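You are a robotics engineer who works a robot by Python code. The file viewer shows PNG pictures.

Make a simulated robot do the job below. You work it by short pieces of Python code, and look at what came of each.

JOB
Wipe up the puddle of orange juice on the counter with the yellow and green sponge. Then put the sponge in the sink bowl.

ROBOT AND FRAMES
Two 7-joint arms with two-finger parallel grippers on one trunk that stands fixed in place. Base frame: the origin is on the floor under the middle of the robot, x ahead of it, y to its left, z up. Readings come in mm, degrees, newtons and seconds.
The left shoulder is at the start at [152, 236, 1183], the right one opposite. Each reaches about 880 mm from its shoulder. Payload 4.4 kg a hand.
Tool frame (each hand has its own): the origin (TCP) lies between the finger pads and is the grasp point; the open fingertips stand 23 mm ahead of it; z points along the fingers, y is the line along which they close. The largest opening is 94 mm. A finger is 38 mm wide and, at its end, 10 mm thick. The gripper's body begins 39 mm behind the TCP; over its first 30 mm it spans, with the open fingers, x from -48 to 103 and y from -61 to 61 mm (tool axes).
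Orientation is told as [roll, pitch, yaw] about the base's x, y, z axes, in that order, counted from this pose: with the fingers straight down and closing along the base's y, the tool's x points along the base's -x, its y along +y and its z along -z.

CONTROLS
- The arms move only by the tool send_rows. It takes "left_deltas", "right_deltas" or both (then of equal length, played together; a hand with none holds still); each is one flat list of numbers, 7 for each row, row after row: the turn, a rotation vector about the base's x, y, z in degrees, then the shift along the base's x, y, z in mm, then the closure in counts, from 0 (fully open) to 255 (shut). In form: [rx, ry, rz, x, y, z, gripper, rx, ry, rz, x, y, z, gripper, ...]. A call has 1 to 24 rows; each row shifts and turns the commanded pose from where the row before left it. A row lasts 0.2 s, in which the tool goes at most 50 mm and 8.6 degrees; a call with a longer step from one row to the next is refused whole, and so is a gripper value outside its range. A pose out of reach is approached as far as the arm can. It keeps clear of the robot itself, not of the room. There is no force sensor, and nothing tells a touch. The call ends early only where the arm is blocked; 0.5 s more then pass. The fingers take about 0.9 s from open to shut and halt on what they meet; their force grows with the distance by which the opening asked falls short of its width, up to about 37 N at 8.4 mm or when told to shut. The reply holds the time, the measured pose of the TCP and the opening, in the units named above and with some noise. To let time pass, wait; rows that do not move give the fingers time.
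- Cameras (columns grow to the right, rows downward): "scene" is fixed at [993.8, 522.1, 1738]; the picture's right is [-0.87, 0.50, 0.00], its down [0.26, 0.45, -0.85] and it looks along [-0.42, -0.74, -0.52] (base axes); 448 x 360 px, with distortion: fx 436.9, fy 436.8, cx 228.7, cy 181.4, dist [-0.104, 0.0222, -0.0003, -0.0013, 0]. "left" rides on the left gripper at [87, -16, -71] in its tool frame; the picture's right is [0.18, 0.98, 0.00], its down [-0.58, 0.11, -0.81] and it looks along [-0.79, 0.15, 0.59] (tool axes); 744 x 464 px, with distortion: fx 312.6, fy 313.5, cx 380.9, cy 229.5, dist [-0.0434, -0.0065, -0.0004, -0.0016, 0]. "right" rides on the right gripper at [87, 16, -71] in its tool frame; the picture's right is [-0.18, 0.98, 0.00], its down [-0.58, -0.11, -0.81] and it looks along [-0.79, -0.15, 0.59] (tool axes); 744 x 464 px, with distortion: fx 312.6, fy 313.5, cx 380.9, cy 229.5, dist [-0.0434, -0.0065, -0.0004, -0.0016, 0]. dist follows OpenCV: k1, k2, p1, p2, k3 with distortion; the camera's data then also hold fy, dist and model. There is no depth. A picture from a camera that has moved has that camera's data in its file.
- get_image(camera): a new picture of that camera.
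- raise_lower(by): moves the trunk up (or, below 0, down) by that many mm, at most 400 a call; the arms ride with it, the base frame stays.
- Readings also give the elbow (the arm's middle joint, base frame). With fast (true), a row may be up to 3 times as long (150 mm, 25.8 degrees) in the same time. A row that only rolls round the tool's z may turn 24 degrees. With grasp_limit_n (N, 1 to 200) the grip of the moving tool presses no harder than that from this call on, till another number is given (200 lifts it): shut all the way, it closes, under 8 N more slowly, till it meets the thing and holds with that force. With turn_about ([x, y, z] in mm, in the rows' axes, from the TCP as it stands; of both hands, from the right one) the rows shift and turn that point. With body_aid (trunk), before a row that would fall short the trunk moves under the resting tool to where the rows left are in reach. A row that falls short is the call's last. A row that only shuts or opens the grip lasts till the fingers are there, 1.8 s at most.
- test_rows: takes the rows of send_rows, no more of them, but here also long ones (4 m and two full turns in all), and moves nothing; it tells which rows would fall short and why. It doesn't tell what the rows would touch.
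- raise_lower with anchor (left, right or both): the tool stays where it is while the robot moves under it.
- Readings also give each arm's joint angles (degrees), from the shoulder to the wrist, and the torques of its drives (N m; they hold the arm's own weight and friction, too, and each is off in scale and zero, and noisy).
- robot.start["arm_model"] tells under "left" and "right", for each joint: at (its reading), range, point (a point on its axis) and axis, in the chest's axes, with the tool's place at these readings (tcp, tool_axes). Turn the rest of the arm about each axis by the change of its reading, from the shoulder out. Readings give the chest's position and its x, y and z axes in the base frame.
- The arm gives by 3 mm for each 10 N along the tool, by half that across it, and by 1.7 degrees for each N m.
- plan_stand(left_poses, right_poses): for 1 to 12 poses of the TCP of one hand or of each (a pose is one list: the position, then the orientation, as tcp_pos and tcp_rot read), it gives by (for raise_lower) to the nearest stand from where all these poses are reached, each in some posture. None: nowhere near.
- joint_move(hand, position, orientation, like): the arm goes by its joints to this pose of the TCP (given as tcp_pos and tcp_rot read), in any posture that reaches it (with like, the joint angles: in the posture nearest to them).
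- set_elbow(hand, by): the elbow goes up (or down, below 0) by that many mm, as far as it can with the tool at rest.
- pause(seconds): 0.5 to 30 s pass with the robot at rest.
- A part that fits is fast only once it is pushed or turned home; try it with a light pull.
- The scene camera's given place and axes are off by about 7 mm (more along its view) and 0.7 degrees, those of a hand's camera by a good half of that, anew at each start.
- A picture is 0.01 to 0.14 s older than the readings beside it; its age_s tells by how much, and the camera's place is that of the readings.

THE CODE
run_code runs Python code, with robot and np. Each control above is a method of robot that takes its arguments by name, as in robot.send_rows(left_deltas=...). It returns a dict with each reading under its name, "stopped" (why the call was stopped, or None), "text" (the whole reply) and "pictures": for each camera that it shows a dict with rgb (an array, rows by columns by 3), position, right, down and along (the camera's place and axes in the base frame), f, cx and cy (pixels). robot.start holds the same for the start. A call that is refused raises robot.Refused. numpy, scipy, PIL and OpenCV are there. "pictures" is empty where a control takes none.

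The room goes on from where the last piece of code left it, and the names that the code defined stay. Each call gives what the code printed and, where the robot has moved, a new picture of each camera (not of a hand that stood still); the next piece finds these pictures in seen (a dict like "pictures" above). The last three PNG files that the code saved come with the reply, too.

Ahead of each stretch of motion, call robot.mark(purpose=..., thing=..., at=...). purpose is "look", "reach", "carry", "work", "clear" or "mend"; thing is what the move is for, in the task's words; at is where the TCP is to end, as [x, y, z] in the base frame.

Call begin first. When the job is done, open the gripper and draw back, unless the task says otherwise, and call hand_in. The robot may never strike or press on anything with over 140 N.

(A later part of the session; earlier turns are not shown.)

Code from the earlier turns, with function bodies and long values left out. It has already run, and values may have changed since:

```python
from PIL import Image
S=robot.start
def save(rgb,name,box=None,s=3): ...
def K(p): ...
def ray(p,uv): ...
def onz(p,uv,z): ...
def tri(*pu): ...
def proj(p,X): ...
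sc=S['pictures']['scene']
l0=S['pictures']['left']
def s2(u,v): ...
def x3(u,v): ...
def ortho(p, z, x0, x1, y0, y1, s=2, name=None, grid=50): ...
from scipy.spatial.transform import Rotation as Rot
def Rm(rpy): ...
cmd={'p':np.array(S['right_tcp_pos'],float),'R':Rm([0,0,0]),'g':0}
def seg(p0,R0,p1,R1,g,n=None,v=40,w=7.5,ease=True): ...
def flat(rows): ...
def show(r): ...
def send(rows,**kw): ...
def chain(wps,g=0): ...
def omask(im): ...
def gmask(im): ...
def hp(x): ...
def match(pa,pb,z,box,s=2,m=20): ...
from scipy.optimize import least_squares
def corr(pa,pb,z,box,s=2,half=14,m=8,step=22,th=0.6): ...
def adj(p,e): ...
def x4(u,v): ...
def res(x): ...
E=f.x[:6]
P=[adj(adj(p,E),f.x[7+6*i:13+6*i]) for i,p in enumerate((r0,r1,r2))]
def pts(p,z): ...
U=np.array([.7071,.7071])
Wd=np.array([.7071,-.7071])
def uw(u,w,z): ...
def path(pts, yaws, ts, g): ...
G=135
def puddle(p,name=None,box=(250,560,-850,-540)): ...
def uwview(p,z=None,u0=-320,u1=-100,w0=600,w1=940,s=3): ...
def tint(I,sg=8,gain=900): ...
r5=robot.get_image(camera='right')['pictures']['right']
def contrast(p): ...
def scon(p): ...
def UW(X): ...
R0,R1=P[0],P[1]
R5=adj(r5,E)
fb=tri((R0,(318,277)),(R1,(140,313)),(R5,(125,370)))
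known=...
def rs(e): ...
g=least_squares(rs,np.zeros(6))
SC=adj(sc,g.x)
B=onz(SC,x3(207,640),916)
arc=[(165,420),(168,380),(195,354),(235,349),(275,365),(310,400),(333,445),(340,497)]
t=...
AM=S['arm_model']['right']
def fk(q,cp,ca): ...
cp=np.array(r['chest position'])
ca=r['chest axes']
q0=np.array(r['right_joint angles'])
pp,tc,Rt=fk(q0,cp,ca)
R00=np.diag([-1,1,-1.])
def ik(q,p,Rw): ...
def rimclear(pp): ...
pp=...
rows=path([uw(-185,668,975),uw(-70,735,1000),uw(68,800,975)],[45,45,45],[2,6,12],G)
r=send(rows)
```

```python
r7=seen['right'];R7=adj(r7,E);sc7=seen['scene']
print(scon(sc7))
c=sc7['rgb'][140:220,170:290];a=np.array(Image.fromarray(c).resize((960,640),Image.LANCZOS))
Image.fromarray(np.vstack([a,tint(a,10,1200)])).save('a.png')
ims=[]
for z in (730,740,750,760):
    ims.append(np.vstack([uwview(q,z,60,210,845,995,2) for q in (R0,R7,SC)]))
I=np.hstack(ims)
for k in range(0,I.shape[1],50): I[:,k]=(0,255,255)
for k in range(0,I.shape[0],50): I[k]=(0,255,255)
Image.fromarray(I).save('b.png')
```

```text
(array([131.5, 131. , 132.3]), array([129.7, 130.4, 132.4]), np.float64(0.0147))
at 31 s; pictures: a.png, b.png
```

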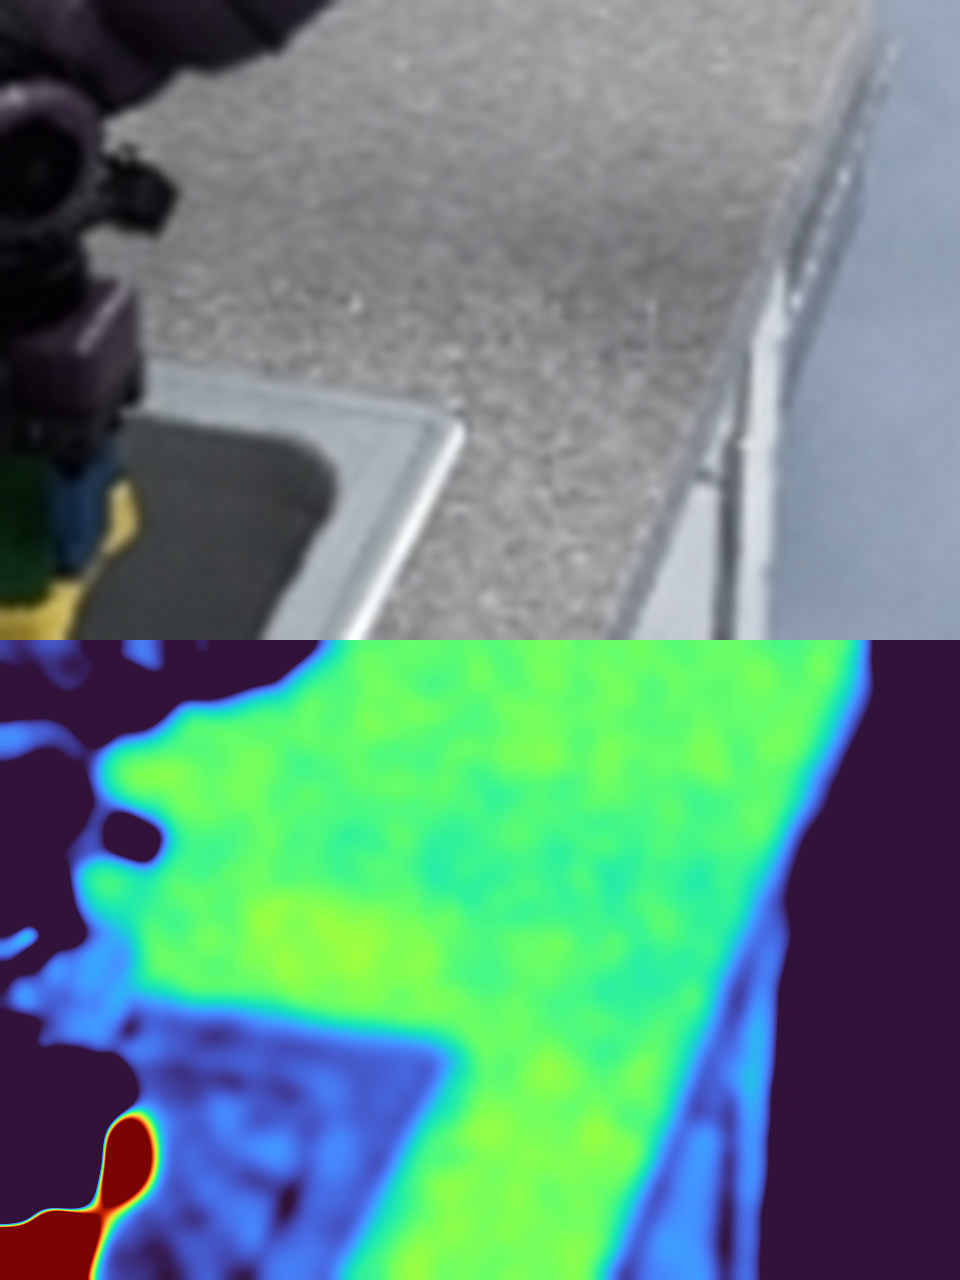

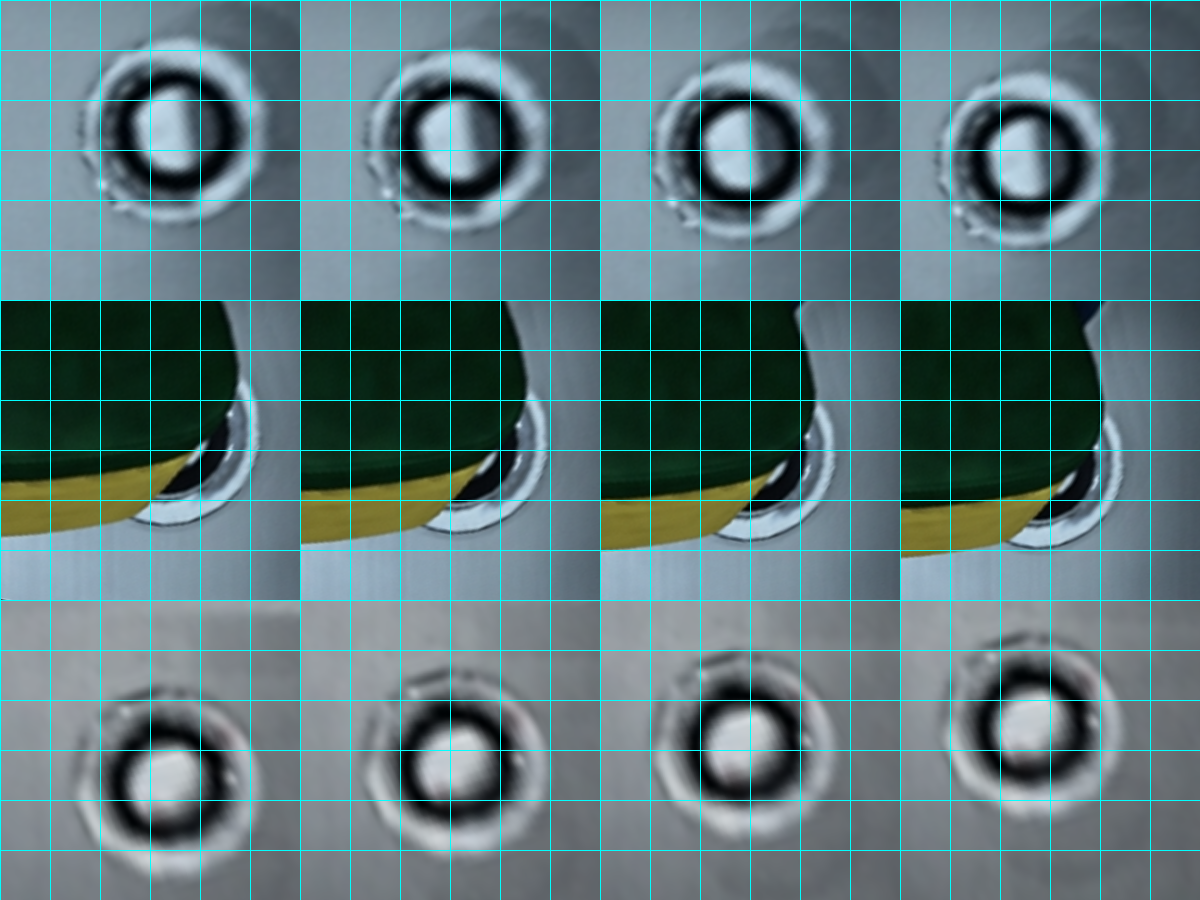

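```python
tgt=uw(69,832,785)
robot.mark(purpose='carry',thing='sponge onto the floor of the sink bowl',at=list(tgt.round(1)))
rows=path([uw(69,815,880),uw(69,831,800),tgt],[45,45,45],[4,8,11],G)
print(robot.test_rows(right_deltas=flat(rows))['text'])
r=send(rows);show(r);print(UW(r['right_tcp_pos']),UW(r['right_elbow']))
```

```text
right hand would fall short: row 6, 7, 8, 9, 10 (row 6: joint 1, 2 at its end (1 is at the shoulder); short by 23.0 mm and 0.0 degrees; another posture of the arm reaches the last pose; with body_aid the robot looks for a place from which the rows are in reach)
stopped None
clock 32.2
right_tcp_pos [624.9, -534.7, 851.9]
right_tcp_rot [-0.1, 0.1, 44.9]
right_gripper_width 45.9
right_joint angles [-66.9, 146.5, 30.8, 72.9, 142.7, -41.0, -51.7]
right_joint torques [18.49, -3.44, 4.25, -4.95, -0.27, 0.08, 0.02]
right_elbow [381.4, -485.2, 1257.3]
chest position [103.9, -0.0, 1166.8]
[ 64. 820. 852.] [ -73.  613. 1257.]
at 32 s; pictures: scene, right
```

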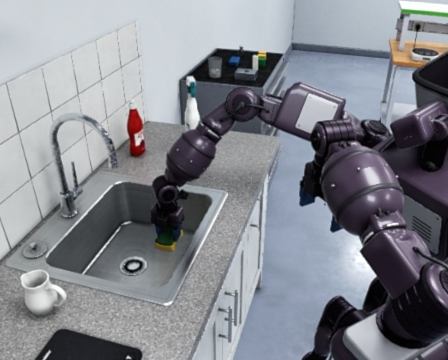

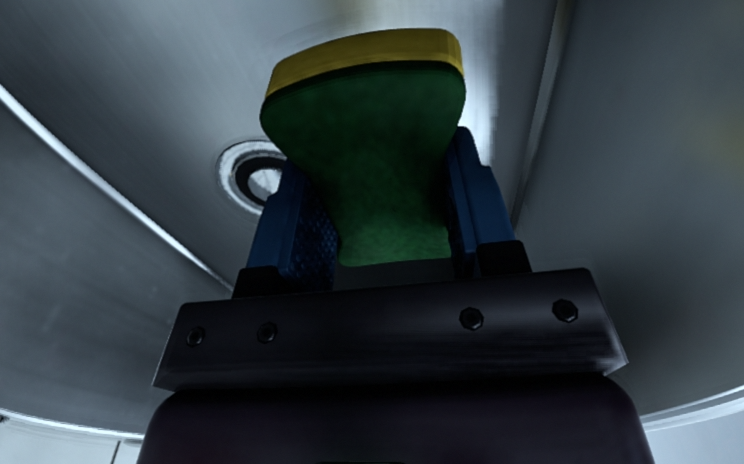

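```python
print(r['text'])
r8=seen['right'];R8=adj(r8,E)
ims=[np.vstack([uwview(q,z,60,210,845,995,2) for q in (R7,R8)]) for z in (735,742,749,756)]
I=np.hstack(ims)
for k in range(0,I.shape[1],50): I[:,k]=(0,255,255)
for k in range(0,I.shape[0],50): I[k]=(0,255,255)
Image.fromarray(I).save('b.png')
cur=np.array(r['right_tcp_pos'])
print(robot.test_rows(right_deltas=[0,0,0,0,0,-20,G]*3)['text'])
print(robot.plan_stand(right_poses=[list(map(float,cur))+[0,0,45],list(map(float,uw(66,825,785)))+[0,0,45]])['text'])
cp=np.array(r['chest position']);ca=r['chest axes'];q0=np.array(r['right_joint angles'])
lo,hi=np.array(AM['range']).T
for ez in (1200,1170,1140,1110,1080):
    def e(q):
        pp,tc,Rt=fk(q,cp,ca);return np.r_[uw(66,825,785)-tc,Rot.from_matrix(Rm([0,0,45]).as_matrix()@R00@Rt.T).as_rotvec()*200,(pp[3][2]-ez)*.2]
    s=least_squares(e,np.clip(q0,lo+1,hi-1),bounds=(lo,hi));pp,_,_=fk(s.x,cp,ca);print(ez,s.x.round(),round(s.cost,1),UW(pp[3]),rimclear(pp))
```

```text
clock: 32.2
left_tcp_pos: [457.1, -27.7, 1203.5]
left_tcp_rot: [0.1, 0.0, 0.1]
left_gripper_width: 94.1
left_joint angles: [110.1, 37.2, -50.9, 114.5, -71.8, 108.4, -74.4]
left_joint torques: [22.76, 6.3, 9.33, -1.76, 0.05, 0.09, 0.0]
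left_elbow: [517.6, 295.3, 1250.1]
right_tcp_pos: [624.9, -534.7, 851.9]
right_tcp_rot: [-0.1, 0.1, 44.9]
right_gripper_width: 45.9
right_joint angles: [-66.9, 146.5, 30.8, 72.9, 142.7, -41.0, -51.7]
right_joint torques: [18.49, -3.44, 4.25, -4.95, -0.27, 0.08, 0.02]
right_elbow: [381.4, -485.2, 1257.3]
right hand out of reach, approached as far as the arm can: row 6 (row 6: joint 1, 2 at its end (1 is at the shoulder); short by 19.0 mm and 0.0 degrees)
right joints allow a turn about the tool's z of: [220.0, -120.0]
trunk travel left (down, up): [-175.0, 213.0]
chest position: [103.9, -0.0, 1166.8]
chest axes: [[0.9581, 0.0001, -0.2864], [0.0, 1.0, 0.0002], [0.2864, -0.0002, 0.9581]]
right hand would fall short: row 1, 2, 3 (row 1: joint 1, 2 at its end (1 is at the shoulder); short by 19.0 mm and 0.0 degrees; another posture of the arm reaches the last pose; with body_aid the robot looks for a place from which the rows are in reach)
by: -100.0
1200 [-66. 147.  25.  80. 144. -27. -51.] 1270.5 [ -73.  613. 1258.] 107
1170 [-66. 147.  25.  80. 144. -27. -51.] 1358.0 [ -73.  613. 1258.] 107
1140 [-66. 147.  25.  80. 144. -27. -51.] 1481.4 [ -73.  613. 1258.] 107
1110 [-66. 147.  25.  80. 144. -27. -51.] 1640.9 [ -73.  613. 1258.] 107
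1080 [-66. 147.  25.  80. 144. -27. -51.] 1836.3 [ -73.  613. 1258.] 107
at 32 s; pictures: scene, b.png
```

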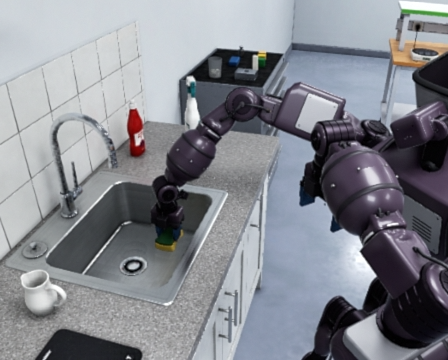

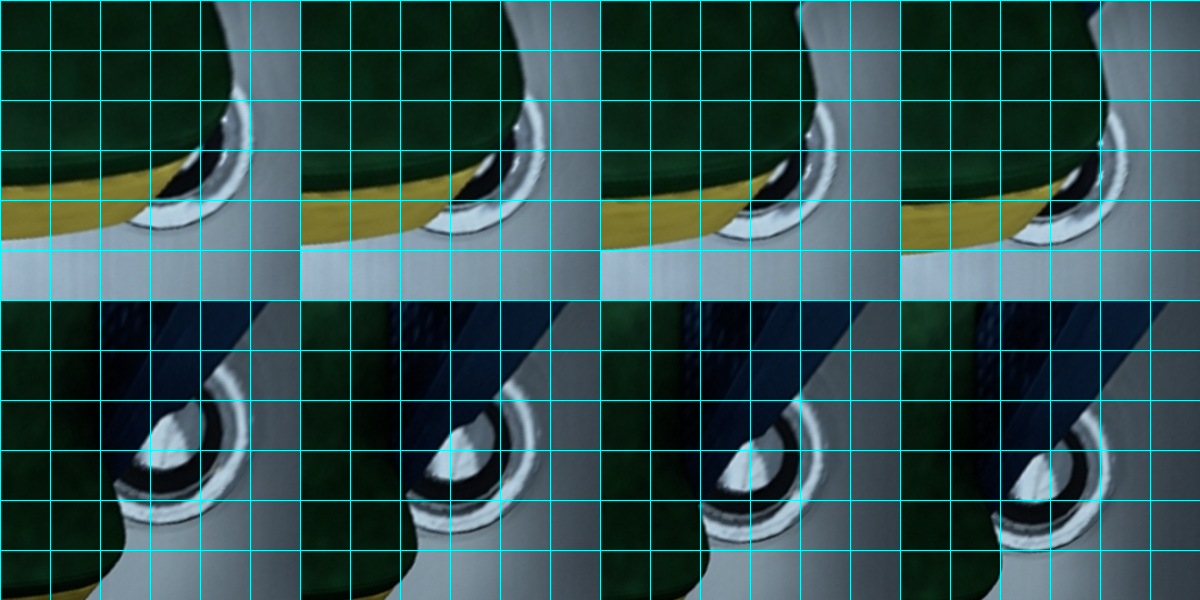

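```python
robot.mark(purpose='carry',thing='sponge onto the floor of the sink bowl',at=[625,-535,784])
r=robot.raise_lower(by=-68);print(r['text']);print(UW(r['right_tcp_pos']),UW(r['right_elbow']))
```

```text
clock: 33.6
left_tcp_pos: [455.1, -24.6, 1140.9]
left_tcp_rot: [-0.4, -0.4, 0.1]
left_gripper_width: 94.1
left_joint angles: [119.5, 33.6, -43.2, 121.5, -69.8, 115.2, -60.6]
left_joint torques: [21.96, 5.31, 8.02, -2.7, -0.06, 0.01, -0.05]
left_elbow: [580.9, 256.6, 1143.5]
right_tcp_pos: [624.8, -533.9, 787.2]
right_tcp_rot: [-0.2, -0.3, 44.9]
right_gripper_width: 45.9
right_joint angles: [-50.8, 130.0, 36.6, 86.8, 119.3, -42.6, -37.0]
right_joint torques: [14.14, -0.09, 6.6, -3.0, -0.24, 0.09, 0.01]
right_elbow: [378.0, -541.0, 1192.2]
trunk travel left (down, up): [-107.0, 281.0]
chest position: [157.2, 0.5, 1100.4]
chest axes: [[0.8689, -0.0003, -0.495], [0.0001, 1.0, -0.0005], [0.495, 0.0004, 0.8689]]
[ 64. 819. 787.] [-115.  650. 1192.]
at 34 s; pictures: scene, right, left
```

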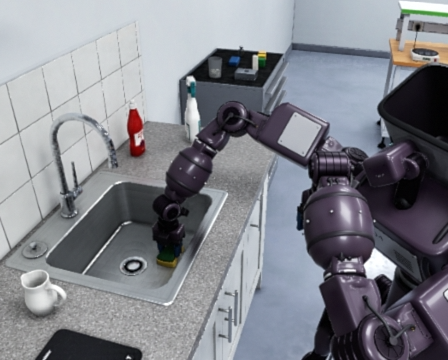

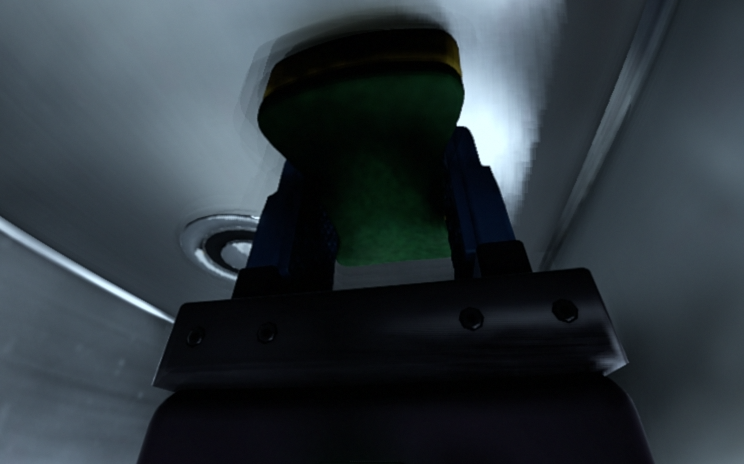

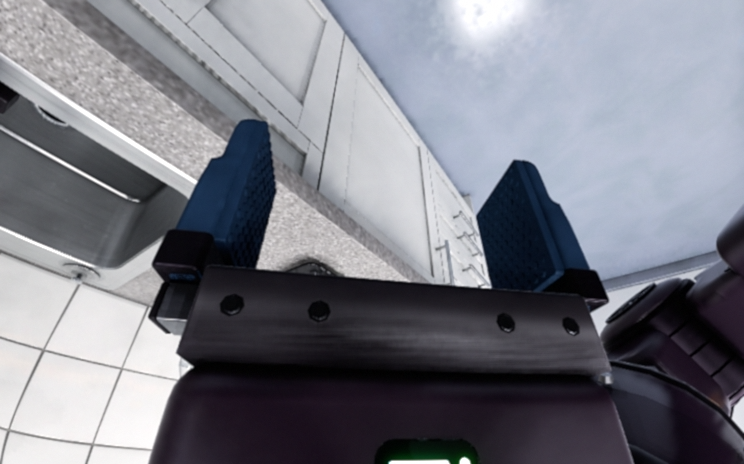

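```python
r9=seen['right'];R9=adj(r9,E)
ims=[np.vstack([uwview(q,z,60,210,845,995,2) for q in (R0,R7,R8,R9)]) for z in (734,740,746,752)]
I=np.hstack(ims)
for k in range(0,I.shape[1],50): I[:,k]=(0,255,255)
for k in range(0,I.shape[0],50): I[k]=(0,255,255)
Image.fromarray(I).save('b.png')
print(robot.test_rows(right_deltas=[0,0,0,0,0,-8,G, 0,0,0,0,0,120,0, 0,0,0,-50,20,130,0])['text'])
```

```text
every row is in reach
at 35 s; pictures: scene, b.png
```

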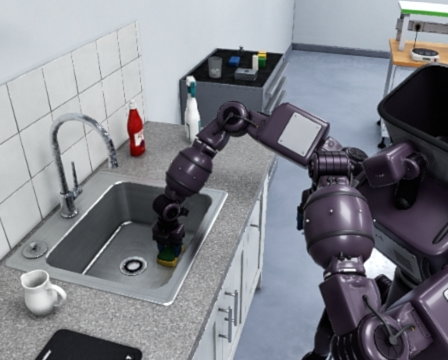

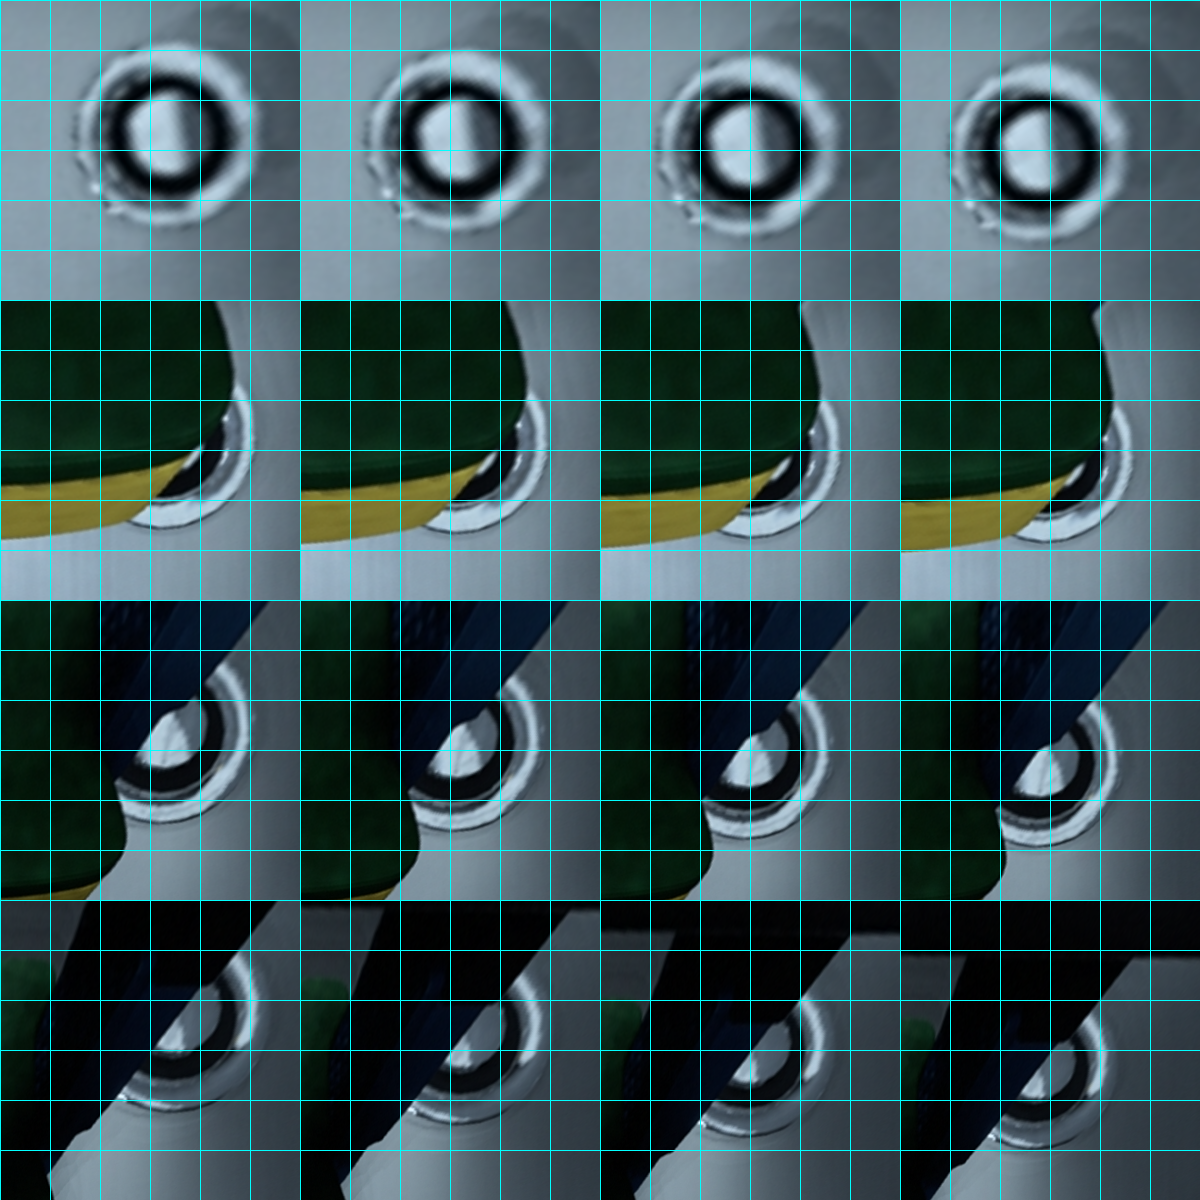

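```python
cmd['p']=np.array(r['right_tcp_pos'],float);cmd['R']=Rm([0,0,45])
robot.mark(purpose='carry',thing='sponge onto the floor of the sink bowl',at=[625,-534,779])
r=send([[0,0,0,0,0,-5.5,G],[0,0,0,0,0,-2.5,G]]);print(r['right_tcp_pos'])
tgt=uw(55,775,1030)
robot.mark(purpose='clear',thing='sponge in the sink bowl',at=list(tgt.round(1)))
rows=[[0,0,0,0,0,0,0]]+path([uw(64,819,830),uw(62,808,950),tgt],[45,45,45],[3,6,9],0)
t=robot.test_rows(right_deltas=flat(rows))['text'];print(t)
if 'every row' in t:
    r=send(rows);show(r)
```

```text
[625.4, -533.5, 777.0]
every row is in reach
stopped None
clock 38.3
right_tcp_pos [587.9, -508.5, 1026.6]
right_tcp_rot [0.0, -0.1, 45.1]
right_gripper_width 94.0
right_joint angles [-13.2, 105.7, 46.6, 102.4, 104.0, -89.4, -24.7]
right_joint torques [8.49, 14.1, 9.93, -1.88, -0.12, 0.0, -0.04]
right_elbow [254.1, -598.8, 1184.0]
chest position [160.0, -0.6, 1100.4]
at 38 s; pictures: scene, right
```

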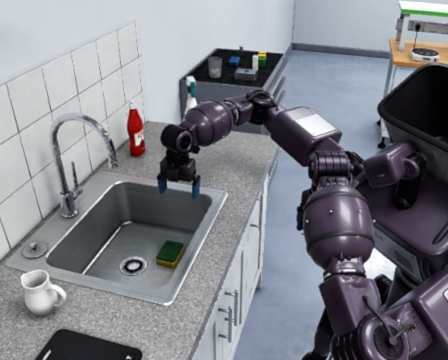

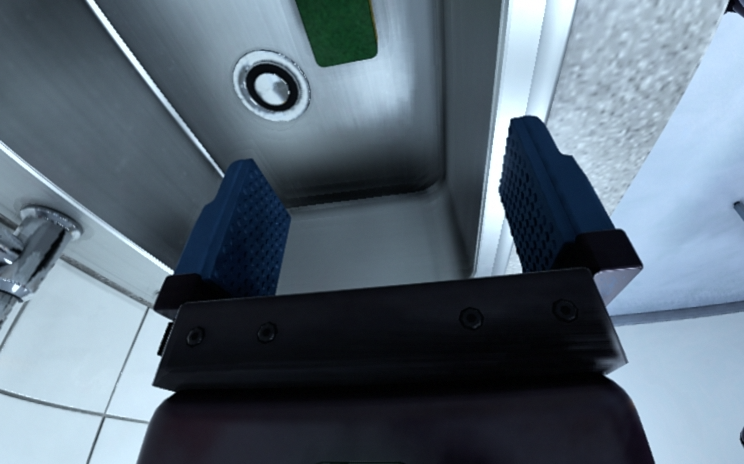

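```python
scF=seen['scene']
up=lambda p,b,s: np.array(Image.fromarray(p['rgb']).crop(b).resize(((b[2]-b[0])*s,(b[3]-b[1])*s),Image.LANCZOS))
Image.fromarray(np.hstack([up(sc,(0,60,290,360),2),up(scF,(0,60,290,360),2)])).save('a.png')
a=up(scF,(170,140,290,220),8);Image.fromarray(np.vstack([a,tint(a,10,1200)])).save('b.png')
```

```text
at 38 s; pictures: a.png, b.png
```

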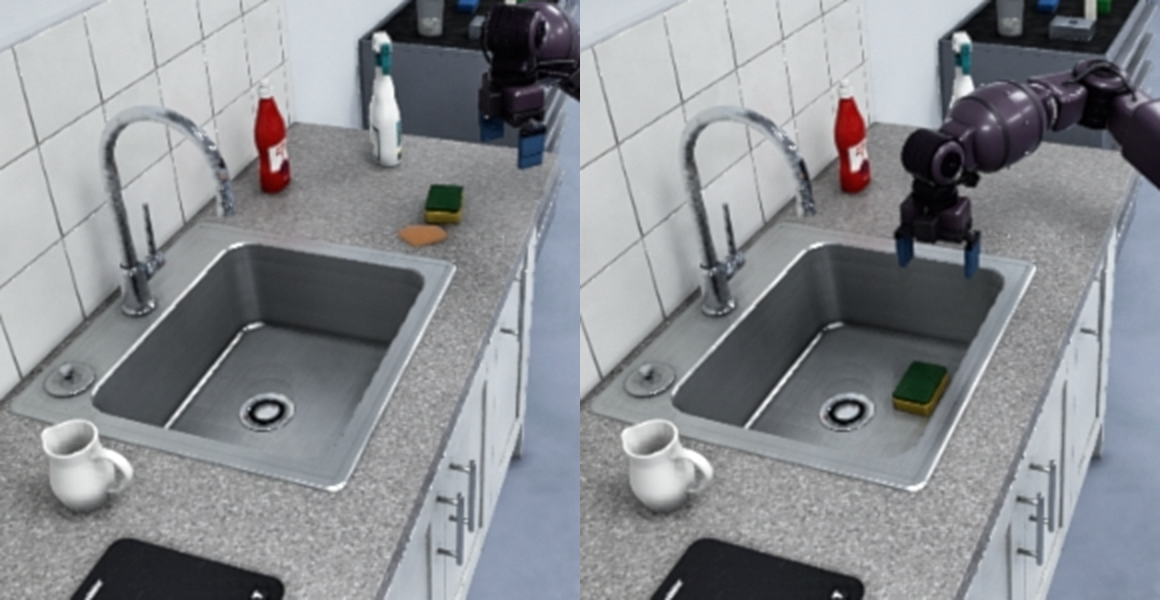

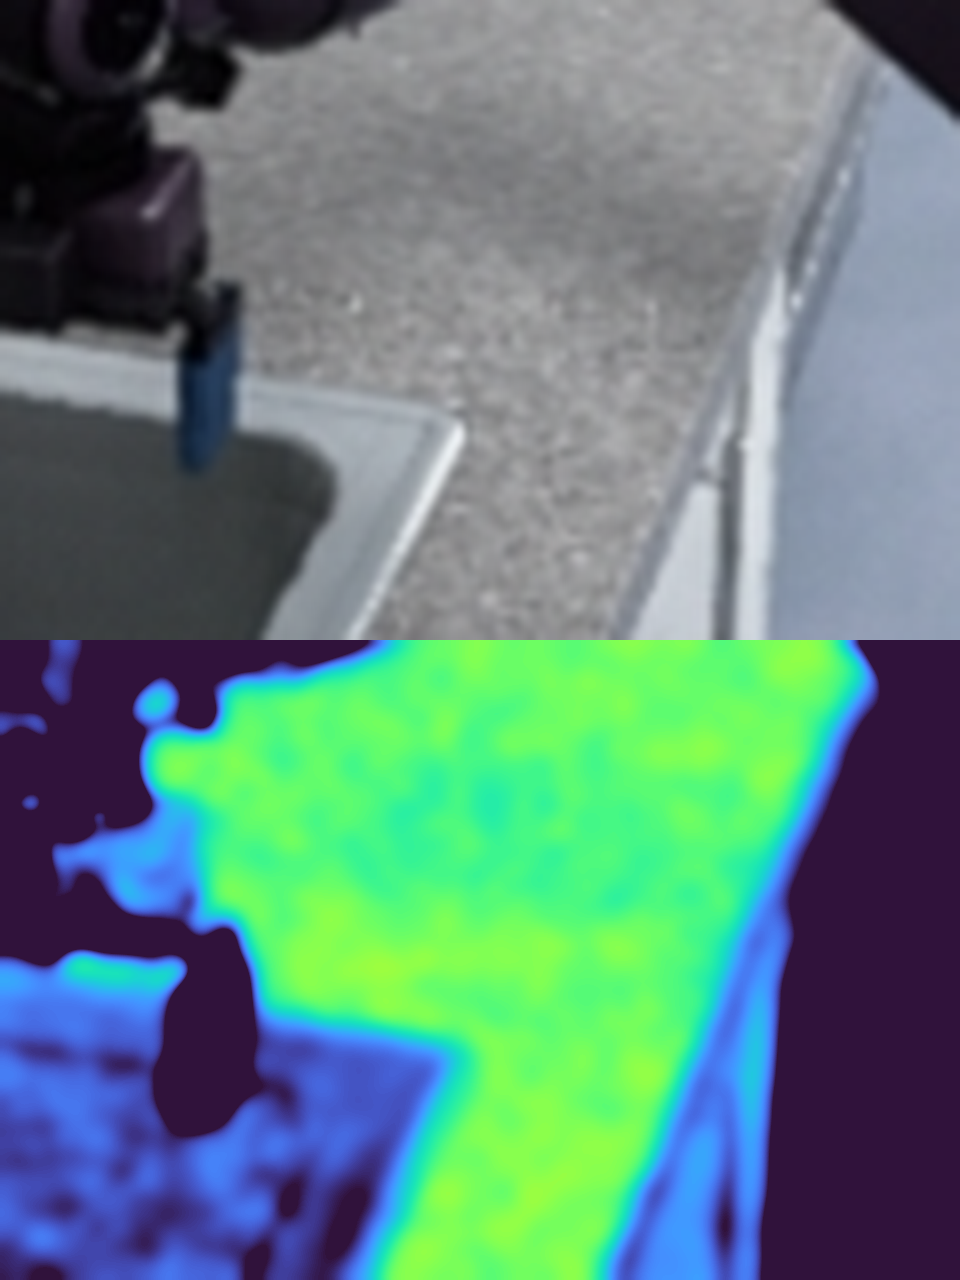

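Request:
hand_in()

```text
Handed in.
```

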